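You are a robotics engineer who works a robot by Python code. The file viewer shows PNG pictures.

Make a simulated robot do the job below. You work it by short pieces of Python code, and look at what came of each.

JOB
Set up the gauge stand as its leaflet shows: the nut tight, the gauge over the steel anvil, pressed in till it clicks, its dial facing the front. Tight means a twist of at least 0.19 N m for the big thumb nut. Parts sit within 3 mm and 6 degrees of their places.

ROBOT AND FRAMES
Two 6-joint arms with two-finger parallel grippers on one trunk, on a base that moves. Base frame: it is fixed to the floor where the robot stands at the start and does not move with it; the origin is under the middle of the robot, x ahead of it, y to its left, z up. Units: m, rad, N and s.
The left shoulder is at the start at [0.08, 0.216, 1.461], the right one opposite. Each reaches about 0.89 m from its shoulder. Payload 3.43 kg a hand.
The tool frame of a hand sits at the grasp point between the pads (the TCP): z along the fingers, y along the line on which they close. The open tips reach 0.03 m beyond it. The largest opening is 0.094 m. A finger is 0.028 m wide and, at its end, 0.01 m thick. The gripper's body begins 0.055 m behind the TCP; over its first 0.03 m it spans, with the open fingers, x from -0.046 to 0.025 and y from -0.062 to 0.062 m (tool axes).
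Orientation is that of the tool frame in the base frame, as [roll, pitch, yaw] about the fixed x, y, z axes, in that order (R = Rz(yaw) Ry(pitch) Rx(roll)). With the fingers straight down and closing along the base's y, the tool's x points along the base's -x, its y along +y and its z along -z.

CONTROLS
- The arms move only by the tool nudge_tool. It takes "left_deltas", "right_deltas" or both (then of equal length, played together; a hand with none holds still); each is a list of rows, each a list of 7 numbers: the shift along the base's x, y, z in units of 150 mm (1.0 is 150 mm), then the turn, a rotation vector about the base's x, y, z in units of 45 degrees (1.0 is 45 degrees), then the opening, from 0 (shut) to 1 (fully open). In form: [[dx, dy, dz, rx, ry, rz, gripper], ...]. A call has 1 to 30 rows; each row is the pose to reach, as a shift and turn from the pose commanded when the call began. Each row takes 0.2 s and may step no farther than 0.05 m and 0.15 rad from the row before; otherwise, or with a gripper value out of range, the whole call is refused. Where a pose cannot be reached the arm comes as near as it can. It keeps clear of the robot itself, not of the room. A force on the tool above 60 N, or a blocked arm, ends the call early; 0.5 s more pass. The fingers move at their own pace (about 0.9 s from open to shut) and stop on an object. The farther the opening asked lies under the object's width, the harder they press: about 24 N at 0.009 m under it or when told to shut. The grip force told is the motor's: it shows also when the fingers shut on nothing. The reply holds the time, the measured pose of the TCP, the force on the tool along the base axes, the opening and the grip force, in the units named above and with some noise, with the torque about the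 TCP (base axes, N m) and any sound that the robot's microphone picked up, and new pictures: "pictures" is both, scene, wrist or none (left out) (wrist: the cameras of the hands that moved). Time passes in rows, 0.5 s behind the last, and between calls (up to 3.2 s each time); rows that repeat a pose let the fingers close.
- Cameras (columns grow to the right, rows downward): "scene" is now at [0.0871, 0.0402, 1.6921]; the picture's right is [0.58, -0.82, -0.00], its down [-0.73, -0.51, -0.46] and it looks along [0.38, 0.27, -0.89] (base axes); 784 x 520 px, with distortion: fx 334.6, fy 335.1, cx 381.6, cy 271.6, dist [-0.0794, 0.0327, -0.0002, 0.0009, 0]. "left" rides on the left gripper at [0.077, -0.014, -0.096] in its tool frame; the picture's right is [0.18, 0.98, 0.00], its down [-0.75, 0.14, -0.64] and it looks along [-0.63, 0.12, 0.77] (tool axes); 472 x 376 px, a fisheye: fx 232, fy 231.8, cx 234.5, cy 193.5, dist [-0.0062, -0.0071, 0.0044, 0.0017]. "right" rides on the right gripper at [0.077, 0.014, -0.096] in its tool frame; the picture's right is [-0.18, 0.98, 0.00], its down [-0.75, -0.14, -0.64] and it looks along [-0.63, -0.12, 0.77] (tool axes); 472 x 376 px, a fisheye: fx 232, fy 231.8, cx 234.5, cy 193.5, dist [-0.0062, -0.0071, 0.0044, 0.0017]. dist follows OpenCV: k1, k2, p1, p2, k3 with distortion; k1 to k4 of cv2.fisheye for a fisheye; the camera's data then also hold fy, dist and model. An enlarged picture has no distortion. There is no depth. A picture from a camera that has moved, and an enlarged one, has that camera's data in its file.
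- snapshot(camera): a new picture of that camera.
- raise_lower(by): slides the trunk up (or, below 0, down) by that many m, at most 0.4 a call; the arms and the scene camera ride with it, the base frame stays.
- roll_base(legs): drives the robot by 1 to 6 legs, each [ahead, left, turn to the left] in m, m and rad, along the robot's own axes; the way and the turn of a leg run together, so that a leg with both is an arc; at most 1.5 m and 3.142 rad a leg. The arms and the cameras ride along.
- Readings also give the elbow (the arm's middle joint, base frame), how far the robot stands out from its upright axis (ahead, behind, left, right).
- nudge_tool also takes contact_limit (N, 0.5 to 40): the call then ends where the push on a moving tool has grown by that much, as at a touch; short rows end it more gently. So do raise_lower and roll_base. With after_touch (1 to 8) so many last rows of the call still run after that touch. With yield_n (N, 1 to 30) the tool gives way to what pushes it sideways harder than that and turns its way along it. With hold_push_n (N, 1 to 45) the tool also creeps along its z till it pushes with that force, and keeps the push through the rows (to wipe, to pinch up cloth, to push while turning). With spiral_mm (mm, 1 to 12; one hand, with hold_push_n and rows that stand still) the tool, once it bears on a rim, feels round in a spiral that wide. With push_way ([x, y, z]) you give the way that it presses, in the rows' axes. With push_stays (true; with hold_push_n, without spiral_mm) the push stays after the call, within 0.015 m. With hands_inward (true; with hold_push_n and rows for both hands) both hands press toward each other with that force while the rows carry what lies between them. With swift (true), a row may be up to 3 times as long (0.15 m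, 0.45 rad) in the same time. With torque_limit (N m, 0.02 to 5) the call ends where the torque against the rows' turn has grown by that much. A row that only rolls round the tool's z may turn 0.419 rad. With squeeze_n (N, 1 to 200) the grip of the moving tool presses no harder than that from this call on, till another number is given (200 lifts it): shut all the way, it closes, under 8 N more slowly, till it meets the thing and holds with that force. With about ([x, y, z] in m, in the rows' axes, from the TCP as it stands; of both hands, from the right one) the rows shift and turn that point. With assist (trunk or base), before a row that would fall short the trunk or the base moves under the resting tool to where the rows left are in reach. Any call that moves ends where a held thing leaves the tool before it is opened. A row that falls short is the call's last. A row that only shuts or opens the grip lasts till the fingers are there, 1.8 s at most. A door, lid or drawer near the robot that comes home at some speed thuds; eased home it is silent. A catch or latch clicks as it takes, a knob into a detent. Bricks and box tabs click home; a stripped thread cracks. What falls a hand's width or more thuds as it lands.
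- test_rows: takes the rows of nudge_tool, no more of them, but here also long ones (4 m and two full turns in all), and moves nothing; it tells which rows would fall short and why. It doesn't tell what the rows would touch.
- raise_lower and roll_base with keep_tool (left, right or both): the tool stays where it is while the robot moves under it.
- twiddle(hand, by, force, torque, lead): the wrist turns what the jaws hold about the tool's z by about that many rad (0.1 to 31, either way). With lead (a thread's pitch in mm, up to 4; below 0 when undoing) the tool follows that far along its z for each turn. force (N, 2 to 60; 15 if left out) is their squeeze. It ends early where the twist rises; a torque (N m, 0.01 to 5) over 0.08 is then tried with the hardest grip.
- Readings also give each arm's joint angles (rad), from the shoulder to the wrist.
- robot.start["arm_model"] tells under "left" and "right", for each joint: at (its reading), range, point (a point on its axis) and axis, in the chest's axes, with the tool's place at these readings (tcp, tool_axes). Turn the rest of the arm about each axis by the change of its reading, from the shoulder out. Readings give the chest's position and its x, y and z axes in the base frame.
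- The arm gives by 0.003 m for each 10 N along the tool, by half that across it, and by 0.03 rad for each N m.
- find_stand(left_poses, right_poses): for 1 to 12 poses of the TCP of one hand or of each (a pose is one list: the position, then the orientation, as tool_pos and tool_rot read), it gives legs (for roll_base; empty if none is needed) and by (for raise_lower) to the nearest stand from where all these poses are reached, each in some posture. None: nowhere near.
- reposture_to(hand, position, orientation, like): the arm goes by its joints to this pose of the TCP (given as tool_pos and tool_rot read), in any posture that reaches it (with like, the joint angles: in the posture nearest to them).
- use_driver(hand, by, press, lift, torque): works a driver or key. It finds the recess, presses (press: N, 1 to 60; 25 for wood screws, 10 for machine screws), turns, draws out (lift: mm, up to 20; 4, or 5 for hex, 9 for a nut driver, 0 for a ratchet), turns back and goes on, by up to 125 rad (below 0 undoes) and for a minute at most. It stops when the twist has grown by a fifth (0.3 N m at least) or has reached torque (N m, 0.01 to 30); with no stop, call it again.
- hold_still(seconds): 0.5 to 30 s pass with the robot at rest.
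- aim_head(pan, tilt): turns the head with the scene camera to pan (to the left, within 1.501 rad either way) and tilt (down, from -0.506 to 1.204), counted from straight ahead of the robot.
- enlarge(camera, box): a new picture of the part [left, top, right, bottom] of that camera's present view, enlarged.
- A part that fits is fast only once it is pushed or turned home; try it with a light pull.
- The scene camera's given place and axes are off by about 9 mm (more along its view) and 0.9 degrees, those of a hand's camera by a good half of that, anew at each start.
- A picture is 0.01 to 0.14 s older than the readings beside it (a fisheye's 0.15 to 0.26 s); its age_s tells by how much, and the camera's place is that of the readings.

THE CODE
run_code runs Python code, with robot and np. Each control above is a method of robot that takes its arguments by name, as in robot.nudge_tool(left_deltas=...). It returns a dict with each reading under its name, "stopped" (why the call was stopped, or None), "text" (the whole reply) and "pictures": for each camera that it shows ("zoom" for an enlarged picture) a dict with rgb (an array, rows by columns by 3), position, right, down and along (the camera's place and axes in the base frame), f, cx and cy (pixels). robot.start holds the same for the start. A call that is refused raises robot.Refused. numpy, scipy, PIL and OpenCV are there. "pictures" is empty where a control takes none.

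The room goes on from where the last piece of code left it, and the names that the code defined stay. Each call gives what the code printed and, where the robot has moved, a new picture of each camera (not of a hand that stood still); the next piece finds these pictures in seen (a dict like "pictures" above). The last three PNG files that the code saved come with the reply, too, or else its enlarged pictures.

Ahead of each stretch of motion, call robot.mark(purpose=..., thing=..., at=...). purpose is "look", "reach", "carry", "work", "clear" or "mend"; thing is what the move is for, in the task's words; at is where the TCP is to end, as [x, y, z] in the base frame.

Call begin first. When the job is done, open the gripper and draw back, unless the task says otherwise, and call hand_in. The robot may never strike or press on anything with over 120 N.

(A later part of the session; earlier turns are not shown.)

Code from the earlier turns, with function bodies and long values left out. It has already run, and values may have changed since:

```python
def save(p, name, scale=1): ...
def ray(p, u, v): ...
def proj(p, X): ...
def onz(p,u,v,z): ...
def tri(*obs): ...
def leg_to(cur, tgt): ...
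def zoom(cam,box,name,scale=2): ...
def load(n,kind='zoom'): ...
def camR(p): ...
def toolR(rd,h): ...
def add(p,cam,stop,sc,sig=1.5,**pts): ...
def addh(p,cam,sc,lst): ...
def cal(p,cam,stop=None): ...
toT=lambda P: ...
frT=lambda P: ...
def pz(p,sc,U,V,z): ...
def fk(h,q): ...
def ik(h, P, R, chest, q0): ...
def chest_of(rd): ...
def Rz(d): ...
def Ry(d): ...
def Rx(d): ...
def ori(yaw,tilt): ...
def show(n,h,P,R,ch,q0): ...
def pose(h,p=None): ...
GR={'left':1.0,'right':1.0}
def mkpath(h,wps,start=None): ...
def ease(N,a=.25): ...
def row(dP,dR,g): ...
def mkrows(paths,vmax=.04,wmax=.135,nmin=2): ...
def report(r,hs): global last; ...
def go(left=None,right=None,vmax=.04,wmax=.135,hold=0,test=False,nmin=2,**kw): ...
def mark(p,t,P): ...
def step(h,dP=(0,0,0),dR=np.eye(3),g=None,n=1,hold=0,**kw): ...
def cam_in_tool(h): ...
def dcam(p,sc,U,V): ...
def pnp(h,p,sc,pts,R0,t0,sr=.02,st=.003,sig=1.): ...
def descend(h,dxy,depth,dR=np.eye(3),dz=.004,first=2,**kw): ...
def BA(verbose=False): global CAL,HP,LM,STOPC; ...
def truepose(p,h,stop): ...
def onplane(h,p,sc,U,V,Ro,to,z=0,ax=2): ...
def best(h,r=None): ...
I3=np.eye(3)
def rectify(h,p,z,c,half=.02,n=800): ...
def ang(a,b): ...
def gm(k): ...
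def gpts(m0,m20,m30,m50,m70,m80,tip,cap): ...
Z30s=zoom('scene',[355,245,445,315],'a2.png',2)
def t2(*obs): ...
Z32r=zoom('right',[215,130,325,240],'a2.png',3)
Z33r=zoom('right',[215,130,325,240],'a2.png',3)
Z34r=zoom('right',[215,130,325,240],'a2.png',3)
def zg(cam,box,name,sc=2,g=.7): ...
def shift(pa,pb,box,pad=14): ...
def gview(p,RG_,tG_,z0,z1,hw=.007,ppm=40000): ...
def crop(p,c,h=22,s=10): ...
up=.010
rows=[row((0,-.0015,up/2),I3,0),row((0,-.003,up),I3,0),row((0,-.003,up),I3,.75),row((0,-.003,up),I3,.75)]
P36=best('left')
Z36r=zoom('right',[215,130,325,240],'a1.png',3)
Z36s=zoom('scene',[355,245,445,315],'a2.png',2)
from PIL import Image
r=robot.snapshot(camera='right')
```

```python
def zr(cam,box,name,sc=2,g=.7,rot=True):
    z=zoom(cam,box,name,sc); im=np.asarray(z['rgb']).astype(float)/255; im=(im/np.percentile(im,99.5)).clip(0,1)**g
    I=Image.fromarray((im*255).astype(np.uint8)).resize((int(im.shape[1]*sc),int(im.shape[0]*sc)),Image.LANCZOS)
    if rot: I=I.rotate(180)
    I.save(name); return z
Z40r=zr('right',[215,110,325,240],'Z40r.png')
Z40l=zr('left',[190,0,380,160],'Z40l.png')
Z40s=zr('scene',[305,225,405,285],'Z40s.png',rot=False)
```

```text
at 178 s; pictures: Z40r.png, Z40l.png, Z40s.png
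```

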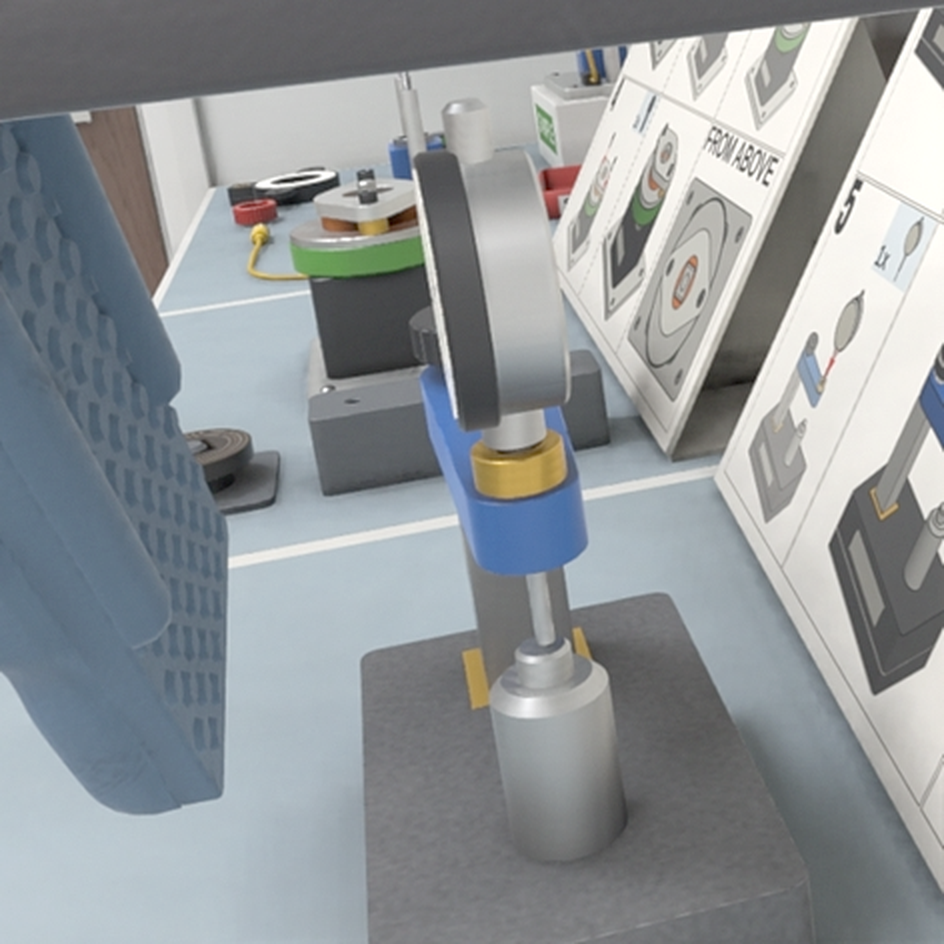

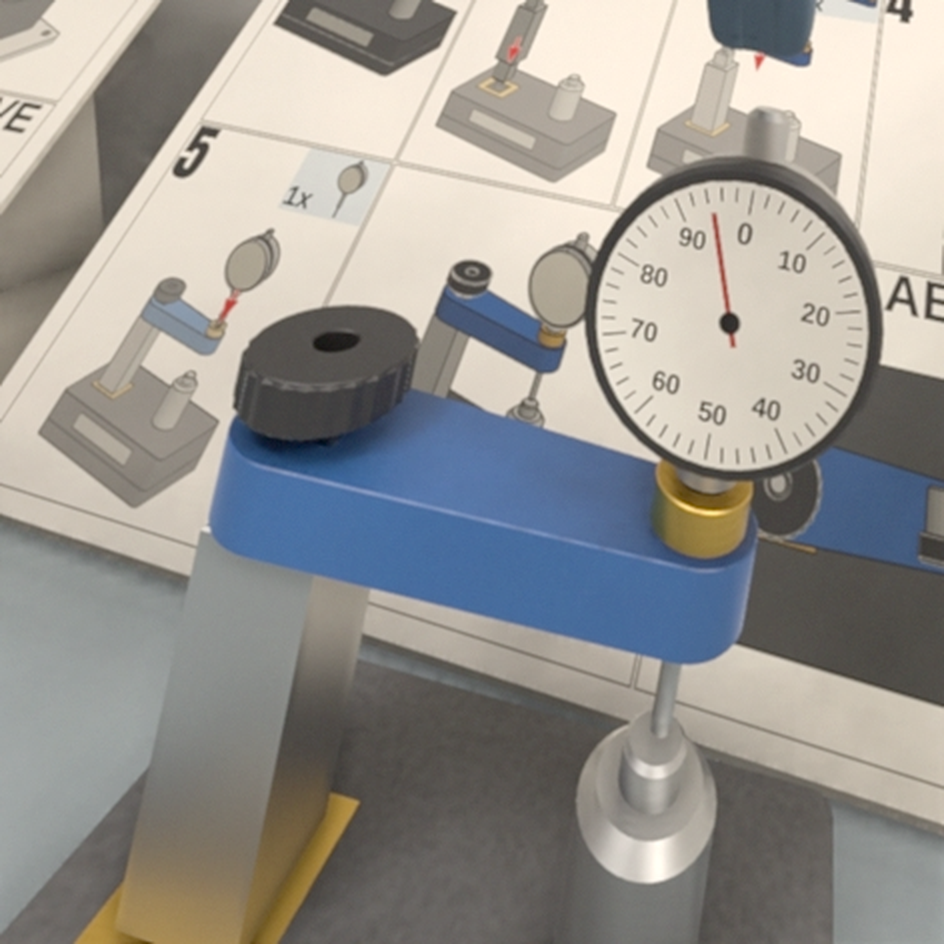

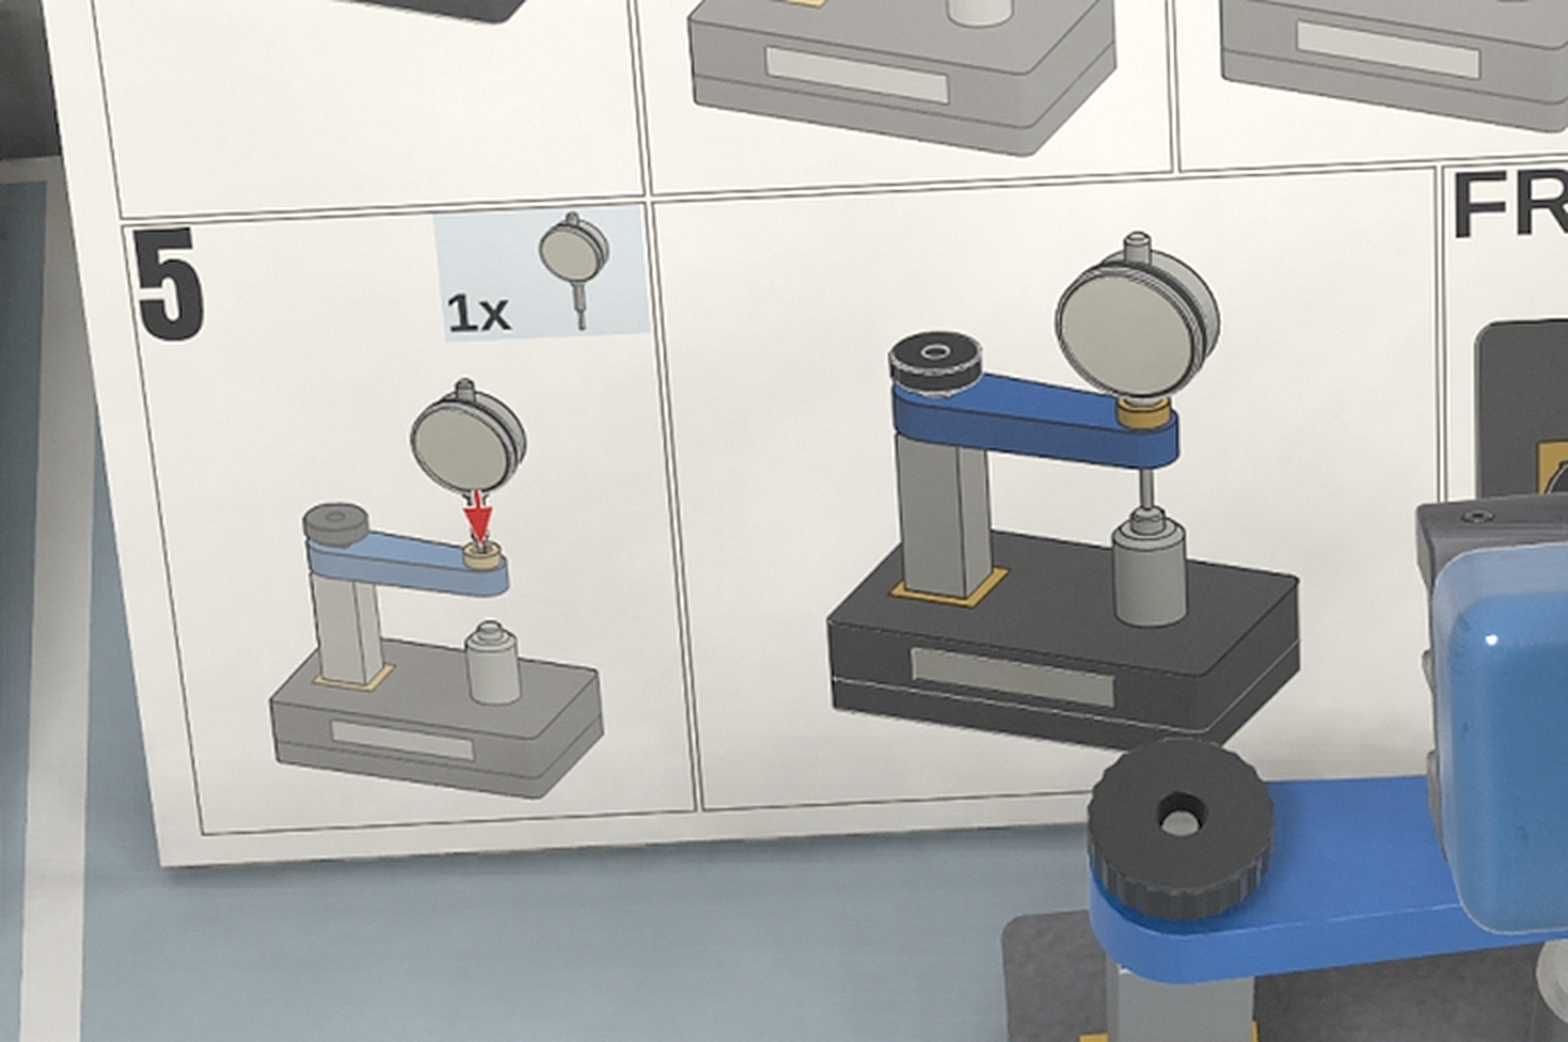

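```python
mark('work','gauge',[0.546,-0.642,1.079])
r=descend('left',(0.0005,-0.001),0.022,dz=0.003,contact_limit=15,pictures='none')
r=robot.hold_still(seconds=0.5); report(r,['left'])
Z41r=zr('right',[215,130,325,240],'Z41r.png')
Z41l=zr('left',[190,0,380,160],'Z41l.png')
Z41c=zr('right',[255,162,283,190],'Z41c.png')
```

```text
t 180.0 stopped: stopped in row 8 (left hand): the force on the tool changed by as much as was asked; the commanded pose now lies on the row's line, as far along as the tool got | chest z 1.5057
left P [ 0.547  -0.641   1.0833] read [ 0.546  -0.6412  1.0808] F [-0.1  0.2  2.1] T [-0.01 -0.07  0.03] open 0.0002 grip 17.7 q [-0.826, 0.316, 0.0, 1.442, -0.745, -1.096, 0.942]
  > left joints allow a turn about the tool's z of: [3.84, -1.92]
  > stopped in row 8 (left hand): the force on the tool changed by as much as was asked; the commanded pose now lies on the row's line, as far along as the tool got
t 180.5 stopped: None | chest z 1.5058
left P [ 0.5461 -0.6416  1.0833] read [ 0.5456 -0.6411  1.0809] F [-0.3  0.5  3.9] T [ 0.01 -0.07 -0.01] open 0.0002 grip 18.2 q [-0.826, 0.321, 0.0, 1.442, -0.737, -1.108, 0.929]
  > left_mean force: [0.27, -0.31, 2.75]
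  > right_mean force: [-0.33, 0.19, 0.02]
at 180 s; pictures: scene, left, Z41r.png, Z41l.png, Z41c.png
```

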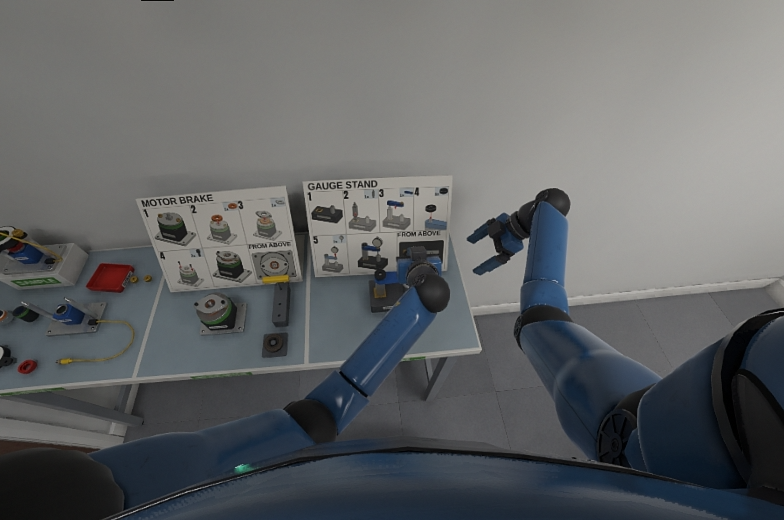

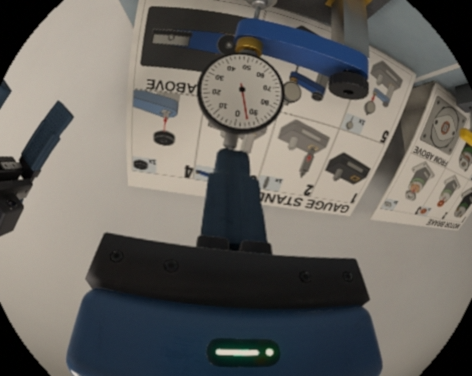

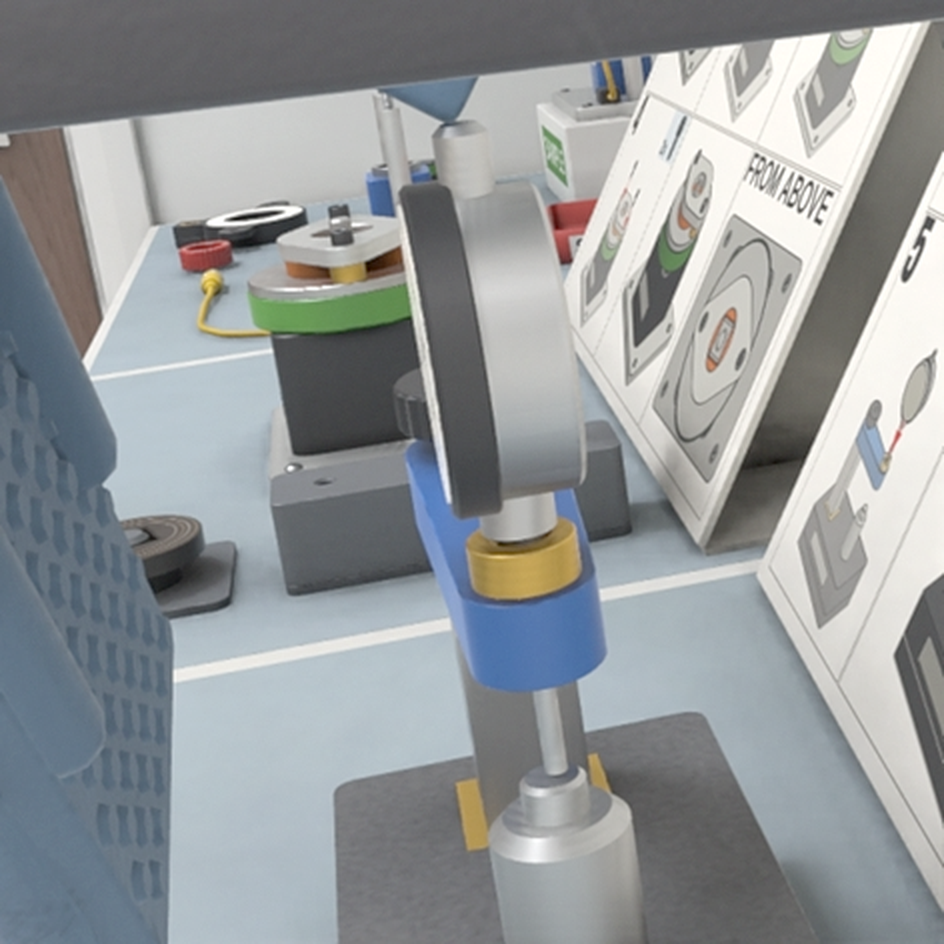

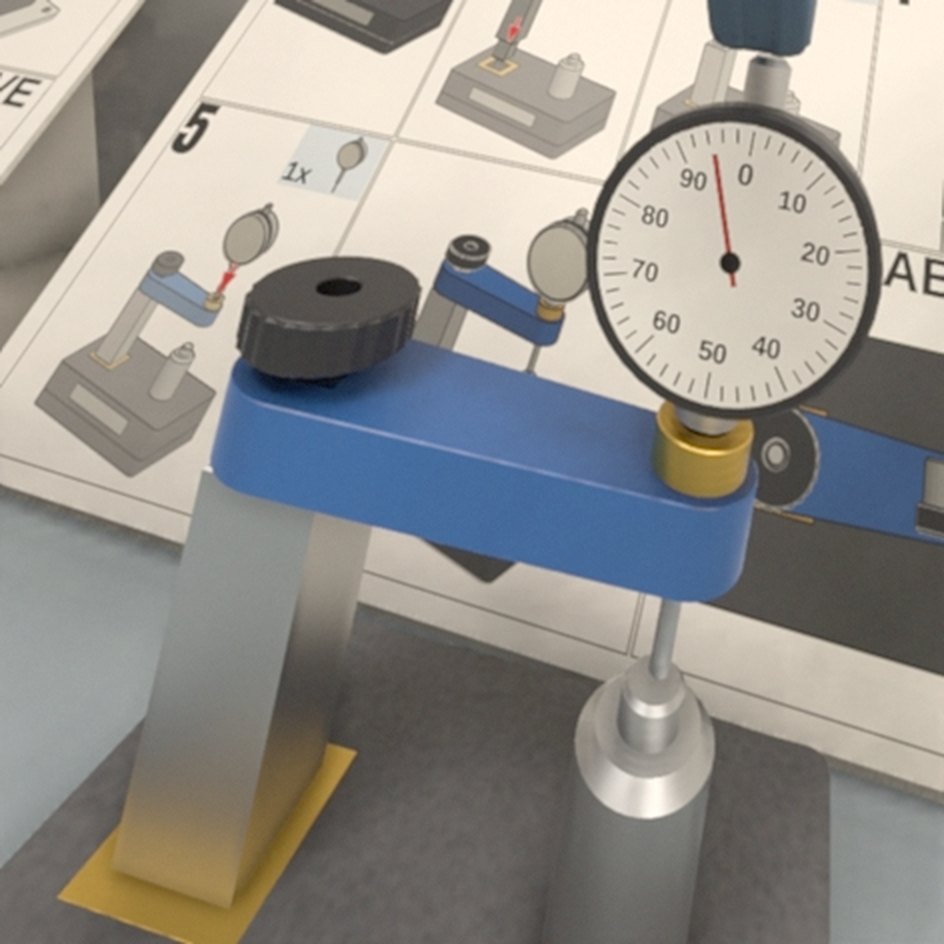

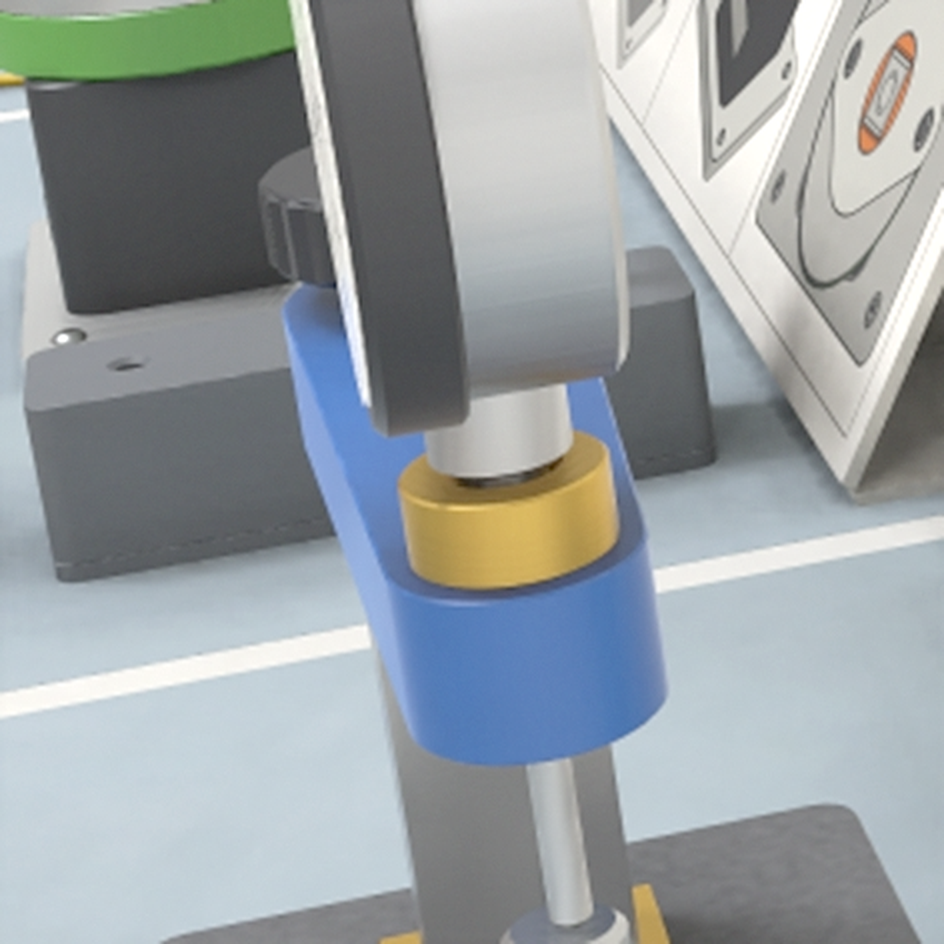

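```python
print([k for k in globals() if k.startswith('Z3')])
def crop(z,box,sc=6,g=.7):
    im=np.asarray(z['rgb']).astype(float)/255; im=(im/np.percentile(im,99.5)).clip(0,1)**g
    I=Image.fromarray((im*255).astype(np.uint8)).rotate(180).crop(box)
    return I.resize((I.width*sc,I.height*sc),Image.LANCZOS)
def side(ims,name):
    W=sum(i.width for i in ims); H=max(i.height for i in ims); O=Image.new('RGB',(W,H)); x=0
    for i in ims: O.paste(i,(x,0)); x+=i.width
    O.save(name)
b=(220,230,320,420)
side([crop(z,b,4) for z in (Z33r,Z34r,Z36r,Z41r)],'cmp.png')
```

```text
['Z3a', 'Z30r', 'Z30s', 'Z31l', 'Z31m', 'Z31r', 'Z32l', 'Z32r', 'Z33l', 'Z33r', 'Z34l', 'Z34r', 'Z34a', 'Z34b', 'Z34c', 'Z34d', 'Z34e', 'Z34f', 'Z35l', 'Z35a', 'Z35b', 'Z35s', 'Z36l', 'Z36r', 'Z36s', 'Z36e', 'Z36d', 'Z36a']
at 180 s; pictures: cmp.png
```

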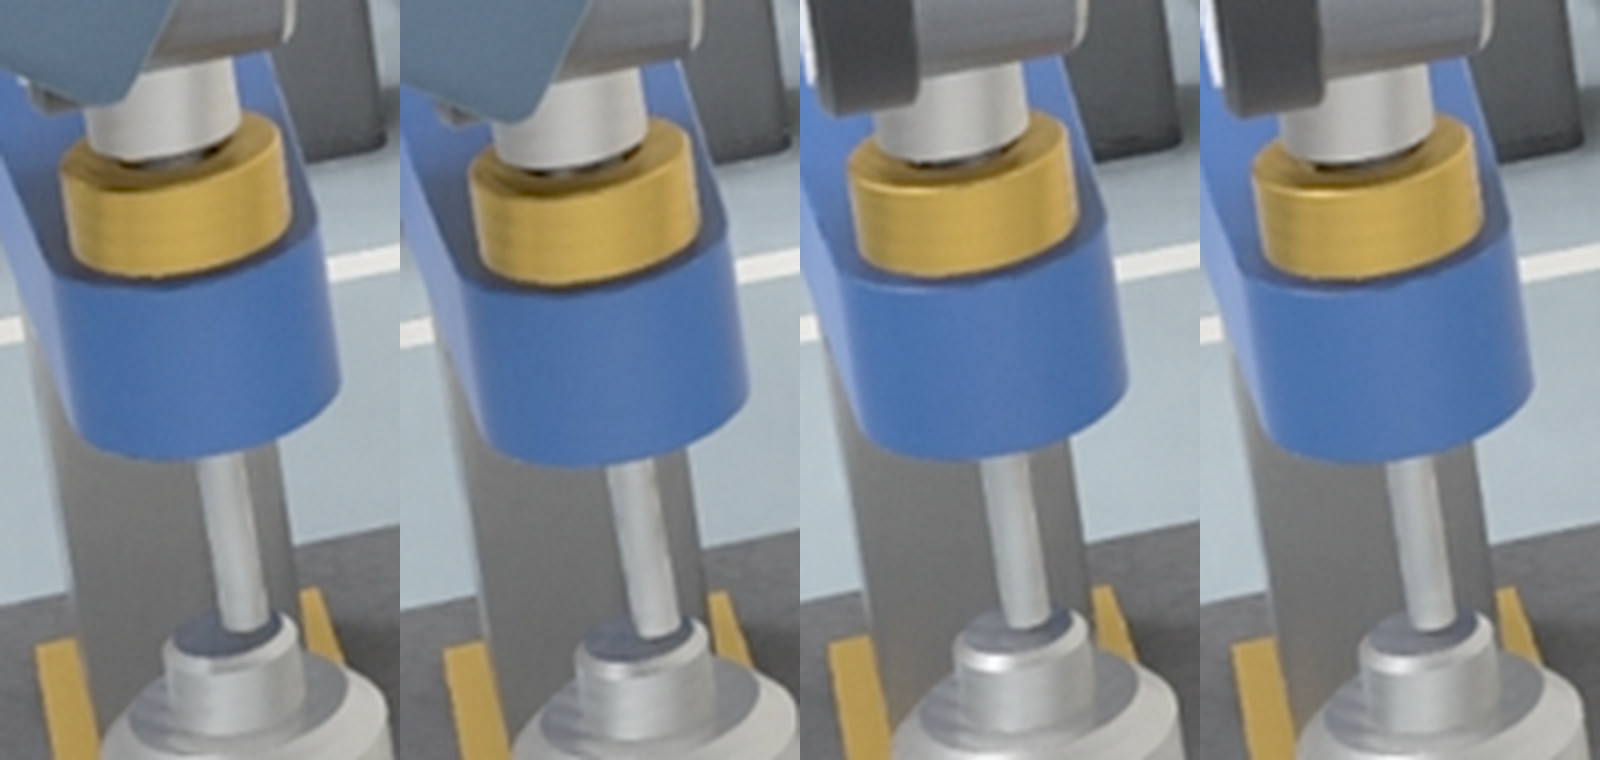

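```python
mark('work','gauge',[0.547,-0.641,1.079])
r=step('left',(0.002,0.0,-0.014),n=6,hold=2,contact_limit=38,pictures='none')
Z42r=zr('right',[215,130,325,240],'Z42r.png')
Z42l=zr('left',[190,0,380,160],'Z42l.png')
side([crop(z,b,4) for z in (Z34r,Z36r,Z41r,Z42r)],'cmp.png')
```

```text
t 182.2 stopped: None | chest z 1.5062
left P [ 0.5468 -0.6443  1.0808] read [ 0.5457 -0.6429  1.081 ] F [-0.6 -0.8 24.7] T [-0.06 -0.43 -0.01] open 0.0002 grip 18.5 q [-0.826, 0.325, 0.0, 1.415, -0.764, -1.073, 0.96]
  > left_mean force: [0.47, -0.62, 24.41]
  > right_mean force: [0.1, -0.13, 0.22]
  > left joints allow a turn about the tool's z of: [3.84, -1.92]
at 182 s; pictures: scene, Z42r.png, Z42l.png, cmp.png
```

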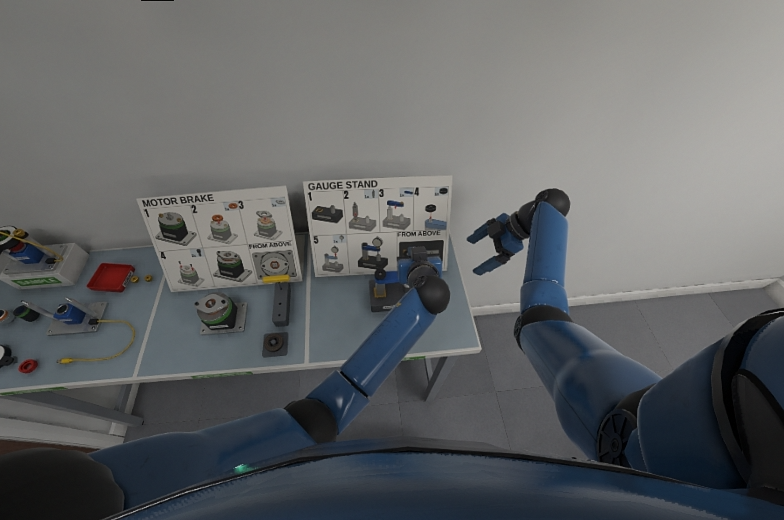

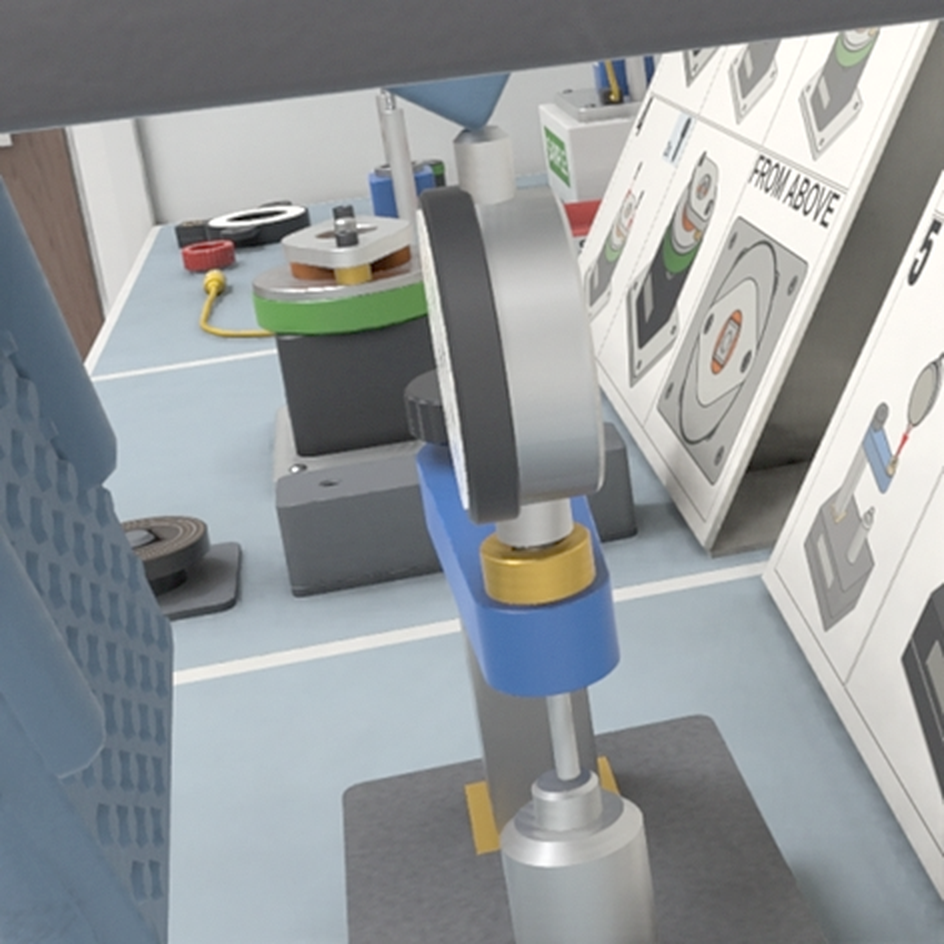

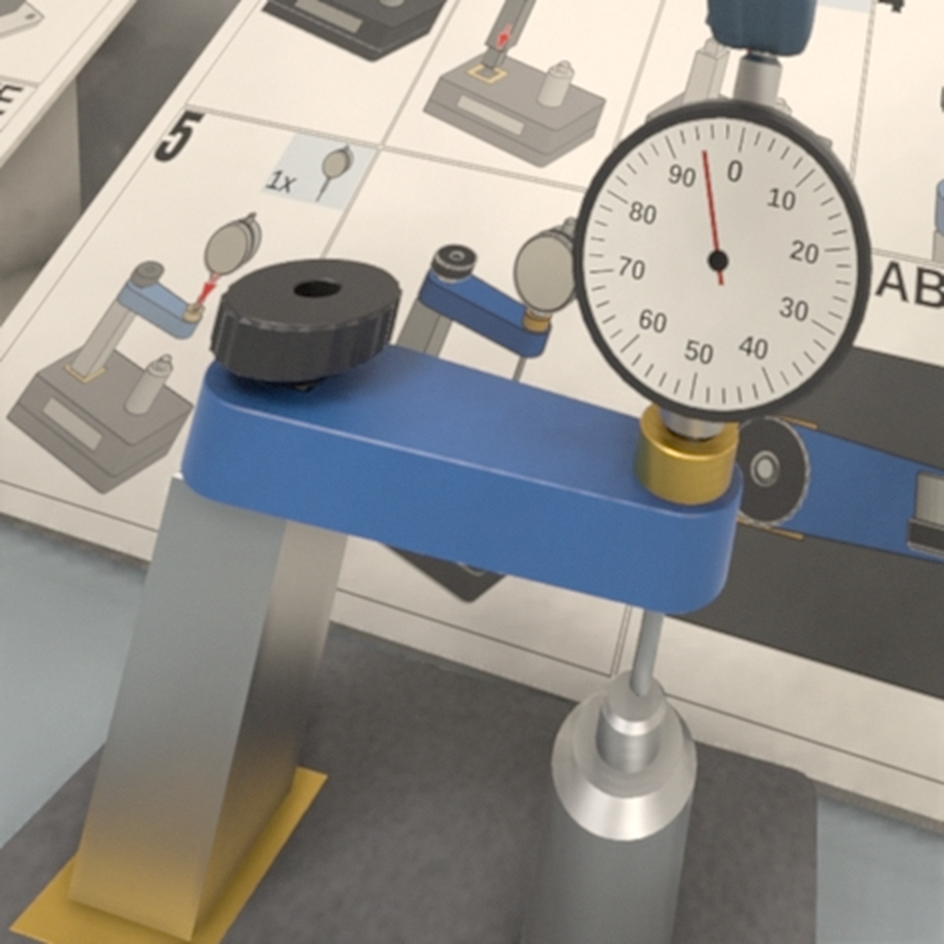

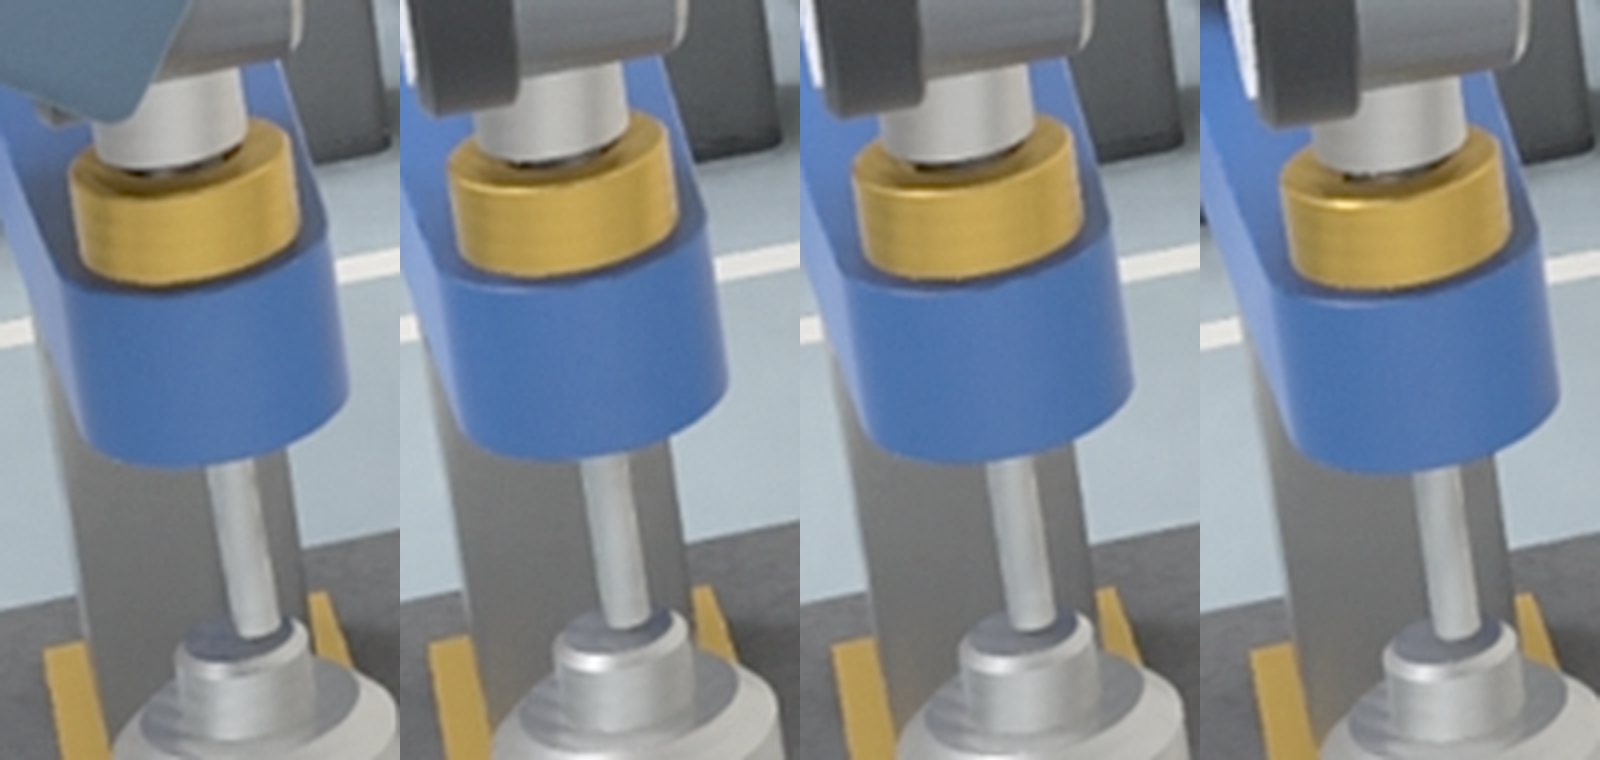

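```python
import cv2
def sh(za,zb,box,s=14):
    A=np.ascontiguousarray(np.asarray(za['rgb'])[::-1,::-1]); B=np.ascontiguousarray(np.asarray(zb['rgb'])[::-1,::-1])
    k=8; x0,y0,x1,y1=box
    T_=cv2.resize(A[y0:y1,x0:x1],None,fx=k,fy=k,interpolation=cv2.INTER_CUBIC); S=cv2.resize(B[y0-s:y1+s,x0-s:x1+s],None,fx=k,fy=k,interpolation=cv2.INTER_CUBIC)
    m=cv2.matchTemplate(S,T_,cv2.TM_CCOEFF_NORMED); _,v,_,l=cv2.minMaxLoc(m)
    return np.array([l[0]/k-s,l[1]/k-s]),v
boxes={'anvil':(245,392,320,440),'arm':(232,310,308,350),'bush':(232,276,294,304),'collar':(240,245,296,270),'cap':(214,66,248,100),'nut':(194,180,214,222)}
for nm,z in (('Z32',Z32r),('Z33',Z33r),('Z34',Z34r),('Z41',Z41r),('Z42',Z42r)):
    a,_=sh(Z36r,z,boxes['anvil']); print(nm,'anvil',a,{k:(tuple((sh(Z36r,z,bx)[0]-a).round(2)),round(sh(Z36r,z,bx)[1],2)) for k,bx in boxes.items() if k!='anvil'})
Z42t=zr('left',[245,0,285,30],'Z42t.png')
Z42c=zr('left',[235,25,275,65],'Z42c.png')
```

```text
Z32 anvil [-0.5   -0.375] {'arm': ((np.float64(-1.0), np.float64(-5.25)), 0.97), 'bush': ((np.float64(-1.0), np.float64(-5.75)), 0.98), 'collar': ((np.float64(-3.75), np.float64(-10.62)), 0.63), 'cap': ((np.float64(-13.5), np.float64(-4.5)), 0.47), 'nut': ((np.float64(-0.62), np.float64(-0.12)), 0.58)}
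Z33 anvil [2.5   1.125] {'arm': ((np.float64(0.38), np.float64(-1.0)), 0.98), 'bush': ((np.float64(0.75), np.float64(-0.62)), 0.95), 'collar': ((np.float64(0.25), np.float64(-1.75)), 0.95), 'cap': ((np.float64(-1.0), np.float64(0.5)), 0.85), 'nut': ((np.float64(-3.38), np.float64(9.25)), 0.5)}
Z34 anvil [5.25 2.25] {'arm': ((np.float64(-0.12), np.float64(-0.38)), 0.98), 'bush': ((np.float64(0.25), np.float64(0.12)), 0.95), 'collar': ((np.float64(-0.25), np.float64(-0.62)), 0.94), 'cap': ((np.float64(-3.25), np.float64(2.5)), 0.84), 'nut': ((np.float64(1.62), np.float64(10.62)), 0.54)}
Z41 anvil [1.375 0.625] {'arm': ((np.float64(-0.12), np.float64(0.12)), 1.0), 'bush': ((np.float64(-0.12), np.float64(0.12)), 0.99), 'collar': ((np.float64(-0.12), np.float64(-0.12)), 0.99), 'cap': ((np.float64(0.12), np.float64(0.0)), 0.98), 'nut': ((np.float64(0.0), np.float64(-0.5)), 0.99)}
Z42 anvil [7.125 2.625] {'arm': ((np.float64(0.38), np.float64(0.88)), 0.98), 'bush': ((np.float64(1.12), np.float64(0.75)), 0.99), 'collar': ((np.float64(1.62), np.float64(0.88)), 0.96), 'cap': ((np.float64(5.88), np.float64(3.5)), 0.9), 'nut': ((np.float64(2.0), np.float64(-2.12)), 0.95)}
at 182 s; pictures: Z42t.png, Z42c.png
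```

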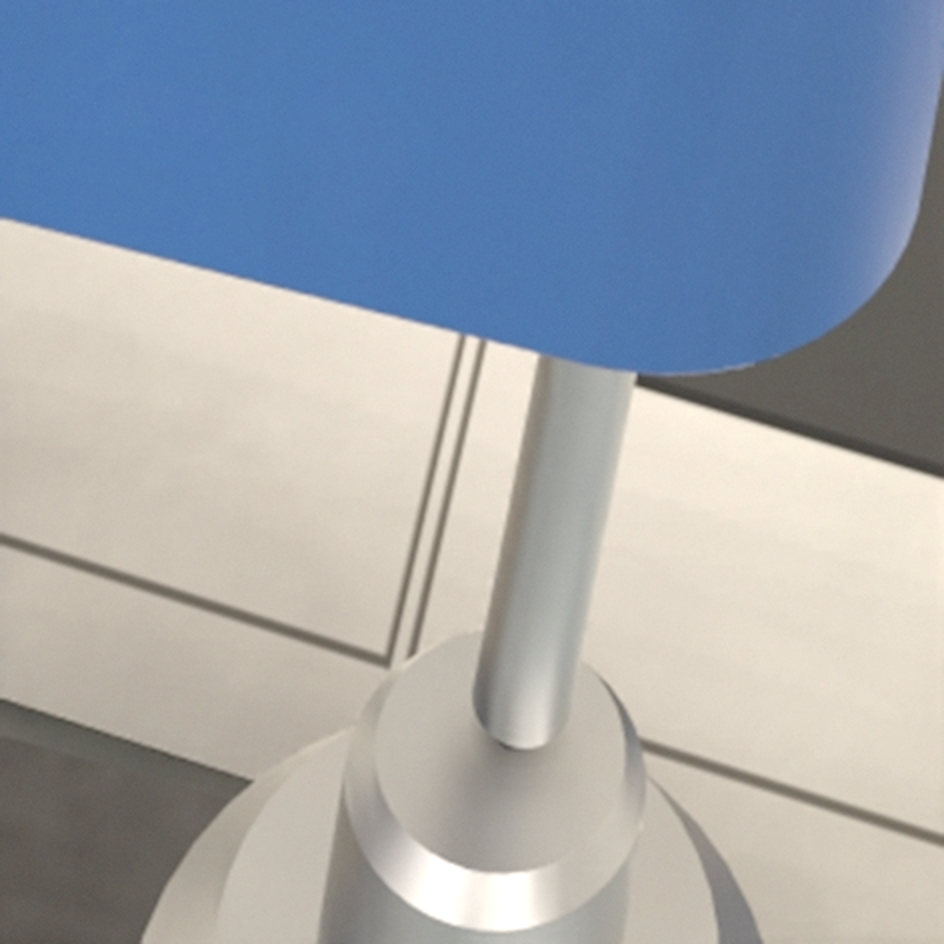

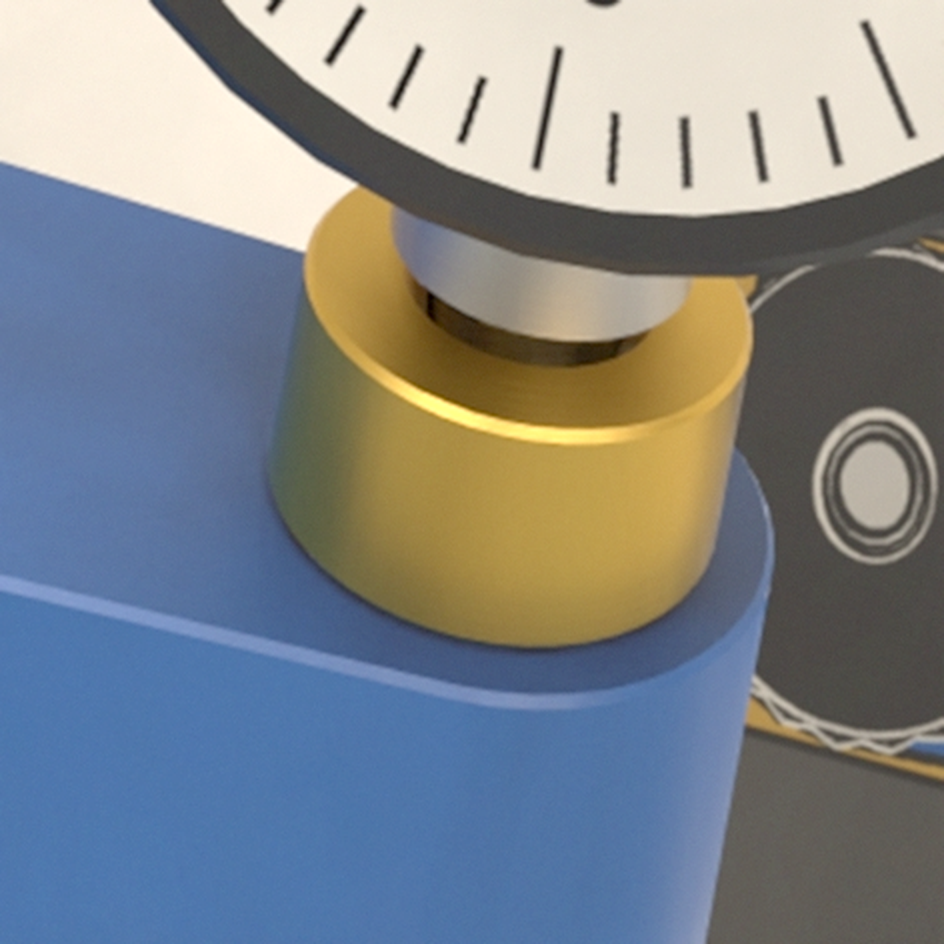

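```python
r=step('left',(-0.0003,0.0025,-0.009),n=4,hold=2,pictures='none')
Z43r=zr('right',[215,130,325,240],'Z43r.png')
Z43t=zr('left',[245,0,285,30],'Z43t.png')
Z43c=zr('left',[235,25,275,65],'Z43c.png')
def meas(z,nm=''):
    a,_=sh(Z36r,z,boxes['anvil'],20); print(nm,'anvil',a,{k:((sh(Z36r,z,bx,20)[0]-a).round(2).tolist(),round(sh(Z36r,z,bx,20)[1],2)) for k,bx in boxes.items() if k!='anvil'})
meas(Z43r)
```

```text
t 183.7 stopped: None | chest z 1.5056
left P [ 0.547  -0.6428  1.0816] read [ 0.5453 -0.6432  1.0816] F [-0.   0.4 40.2] T [-0.06 -0.7  -0.02] open 0.0002 grip 18.0 q [-0.827, 0.318, 0.0, 1.41, -0.787, -1.052, 0.988]
  > left_mean force: [1.17, -0.64, 39.18]
  > right_mean force: [-0.16, 0.03, -0.21]
  > left joints allow a turn about the tool's z of: [3.84, -1.92]
 anvil [11.     4.375] {'arm': ([0.75, 0.88], 0.97), 'bush': ([1.5, 0.88], 0.99), 'collar': ([1.62, 0.62], 0.97), 'cap': ([5.25, 3.62], 0.91), 'nut': ([1.62, -2.12], 0.94)}
at 184 s; pictures: scene, Z43r.png, Z43t.png, Z43c.png
```

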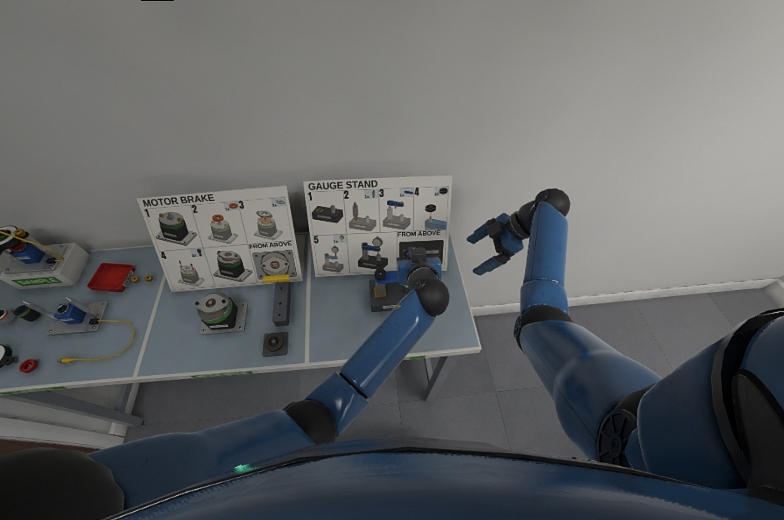

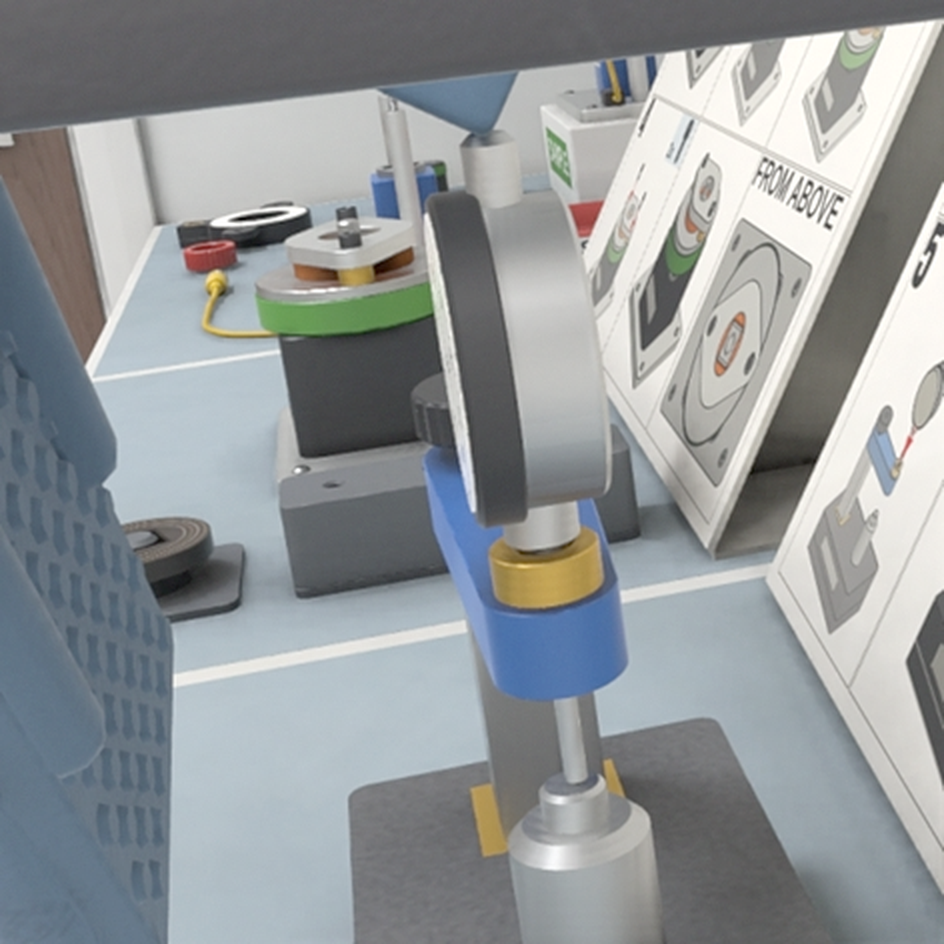

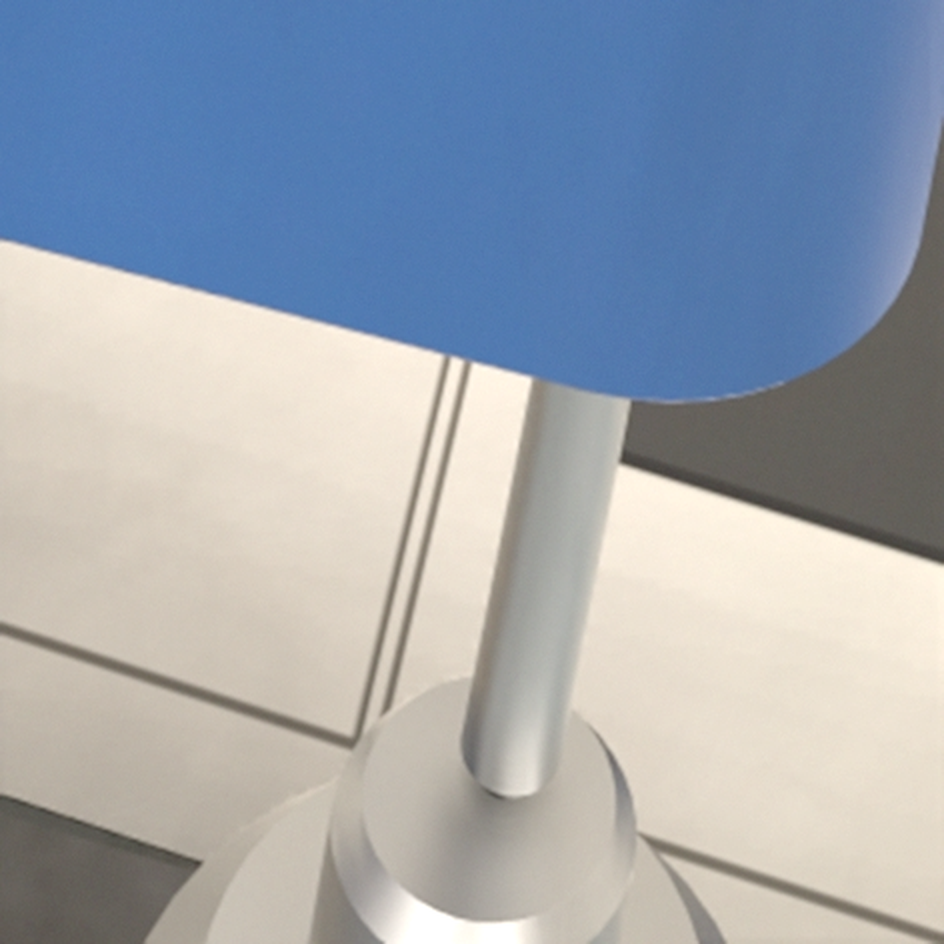

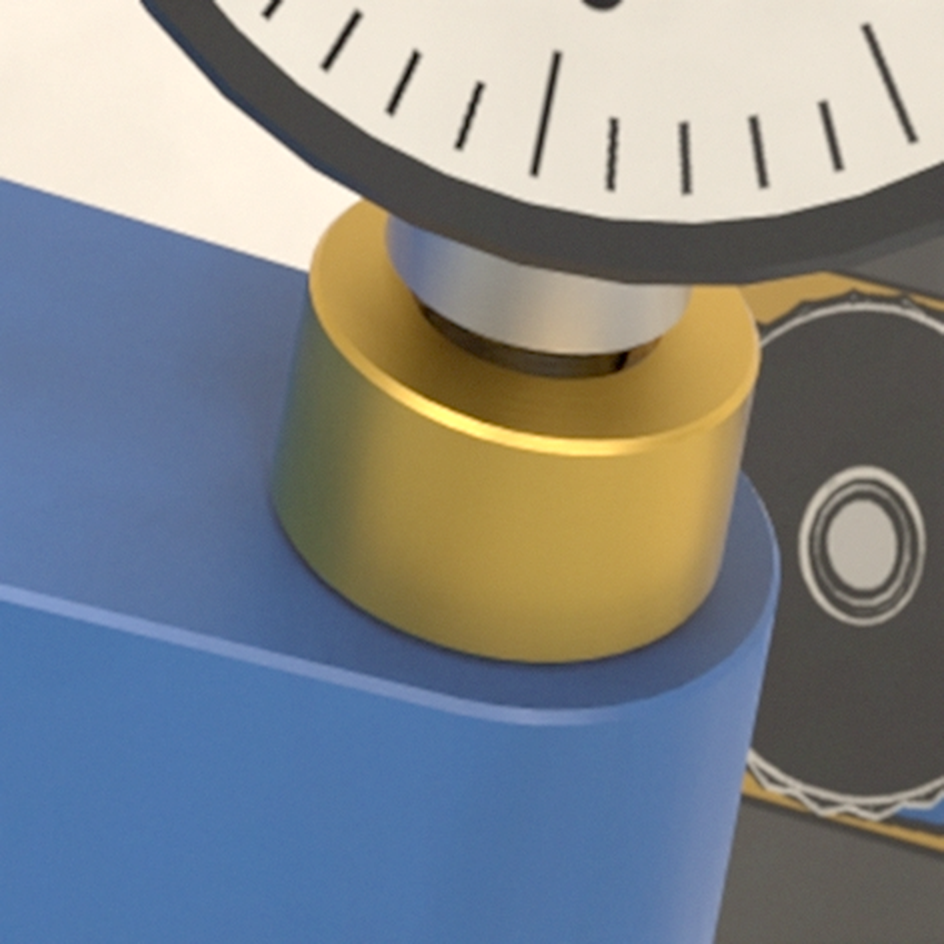

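```python
mark('work','gauge',[0.546,-0.638,1.081])
r=step('left',(-0.001,0.006,0.005),n=4,hold=2,pictures='none')
Z44r=zr('right',[215,130,325,240],'Z44r.png')
Z44t=zr('left',[245,0,285,30],'Z44t.png')
Z44c=zr('left',[235,25,275,65],'Z44c.png')
Z44l=zr('left',[190,0,380,160],'Z44l.png')
meas(Z44r)
```

```text
t 185.0 stopped: None | chest z 1.5057
left P [ 0.5464 -0.6365  1.081 ] read [ 0.544  -0.6341  1.0809] F [-0.  -1.  31.2] T [-0.1  -0.56  0.02] open 0.0002 grip 17.9 q [-0.817, 0.302, 0.0, 1.442, -0.764, -1.063, 0.963]
  > left_mean force: [0.71, -0.55, 31.09]
  > right_mean force: [0.18, 0.26, 0.25]
  > left joints allow a turn about the tool's z of: [3.84, -1.92]
  > heard: snap
 anvil [8.375 4.25 ] {'arm': ([-0.5, -3.62], 0.98), 'bush': ([0.12, -4.0], 0.99), 'collar': ([0.5, -1.25], 0.97), 'cap': ([2.38, 0.0], 0.92), 'nut': ([0.62, -1.88], 0.96)}
at 185 s; pictures: scene, left, Z44t.png, Z44c.png, Z44l.png
```

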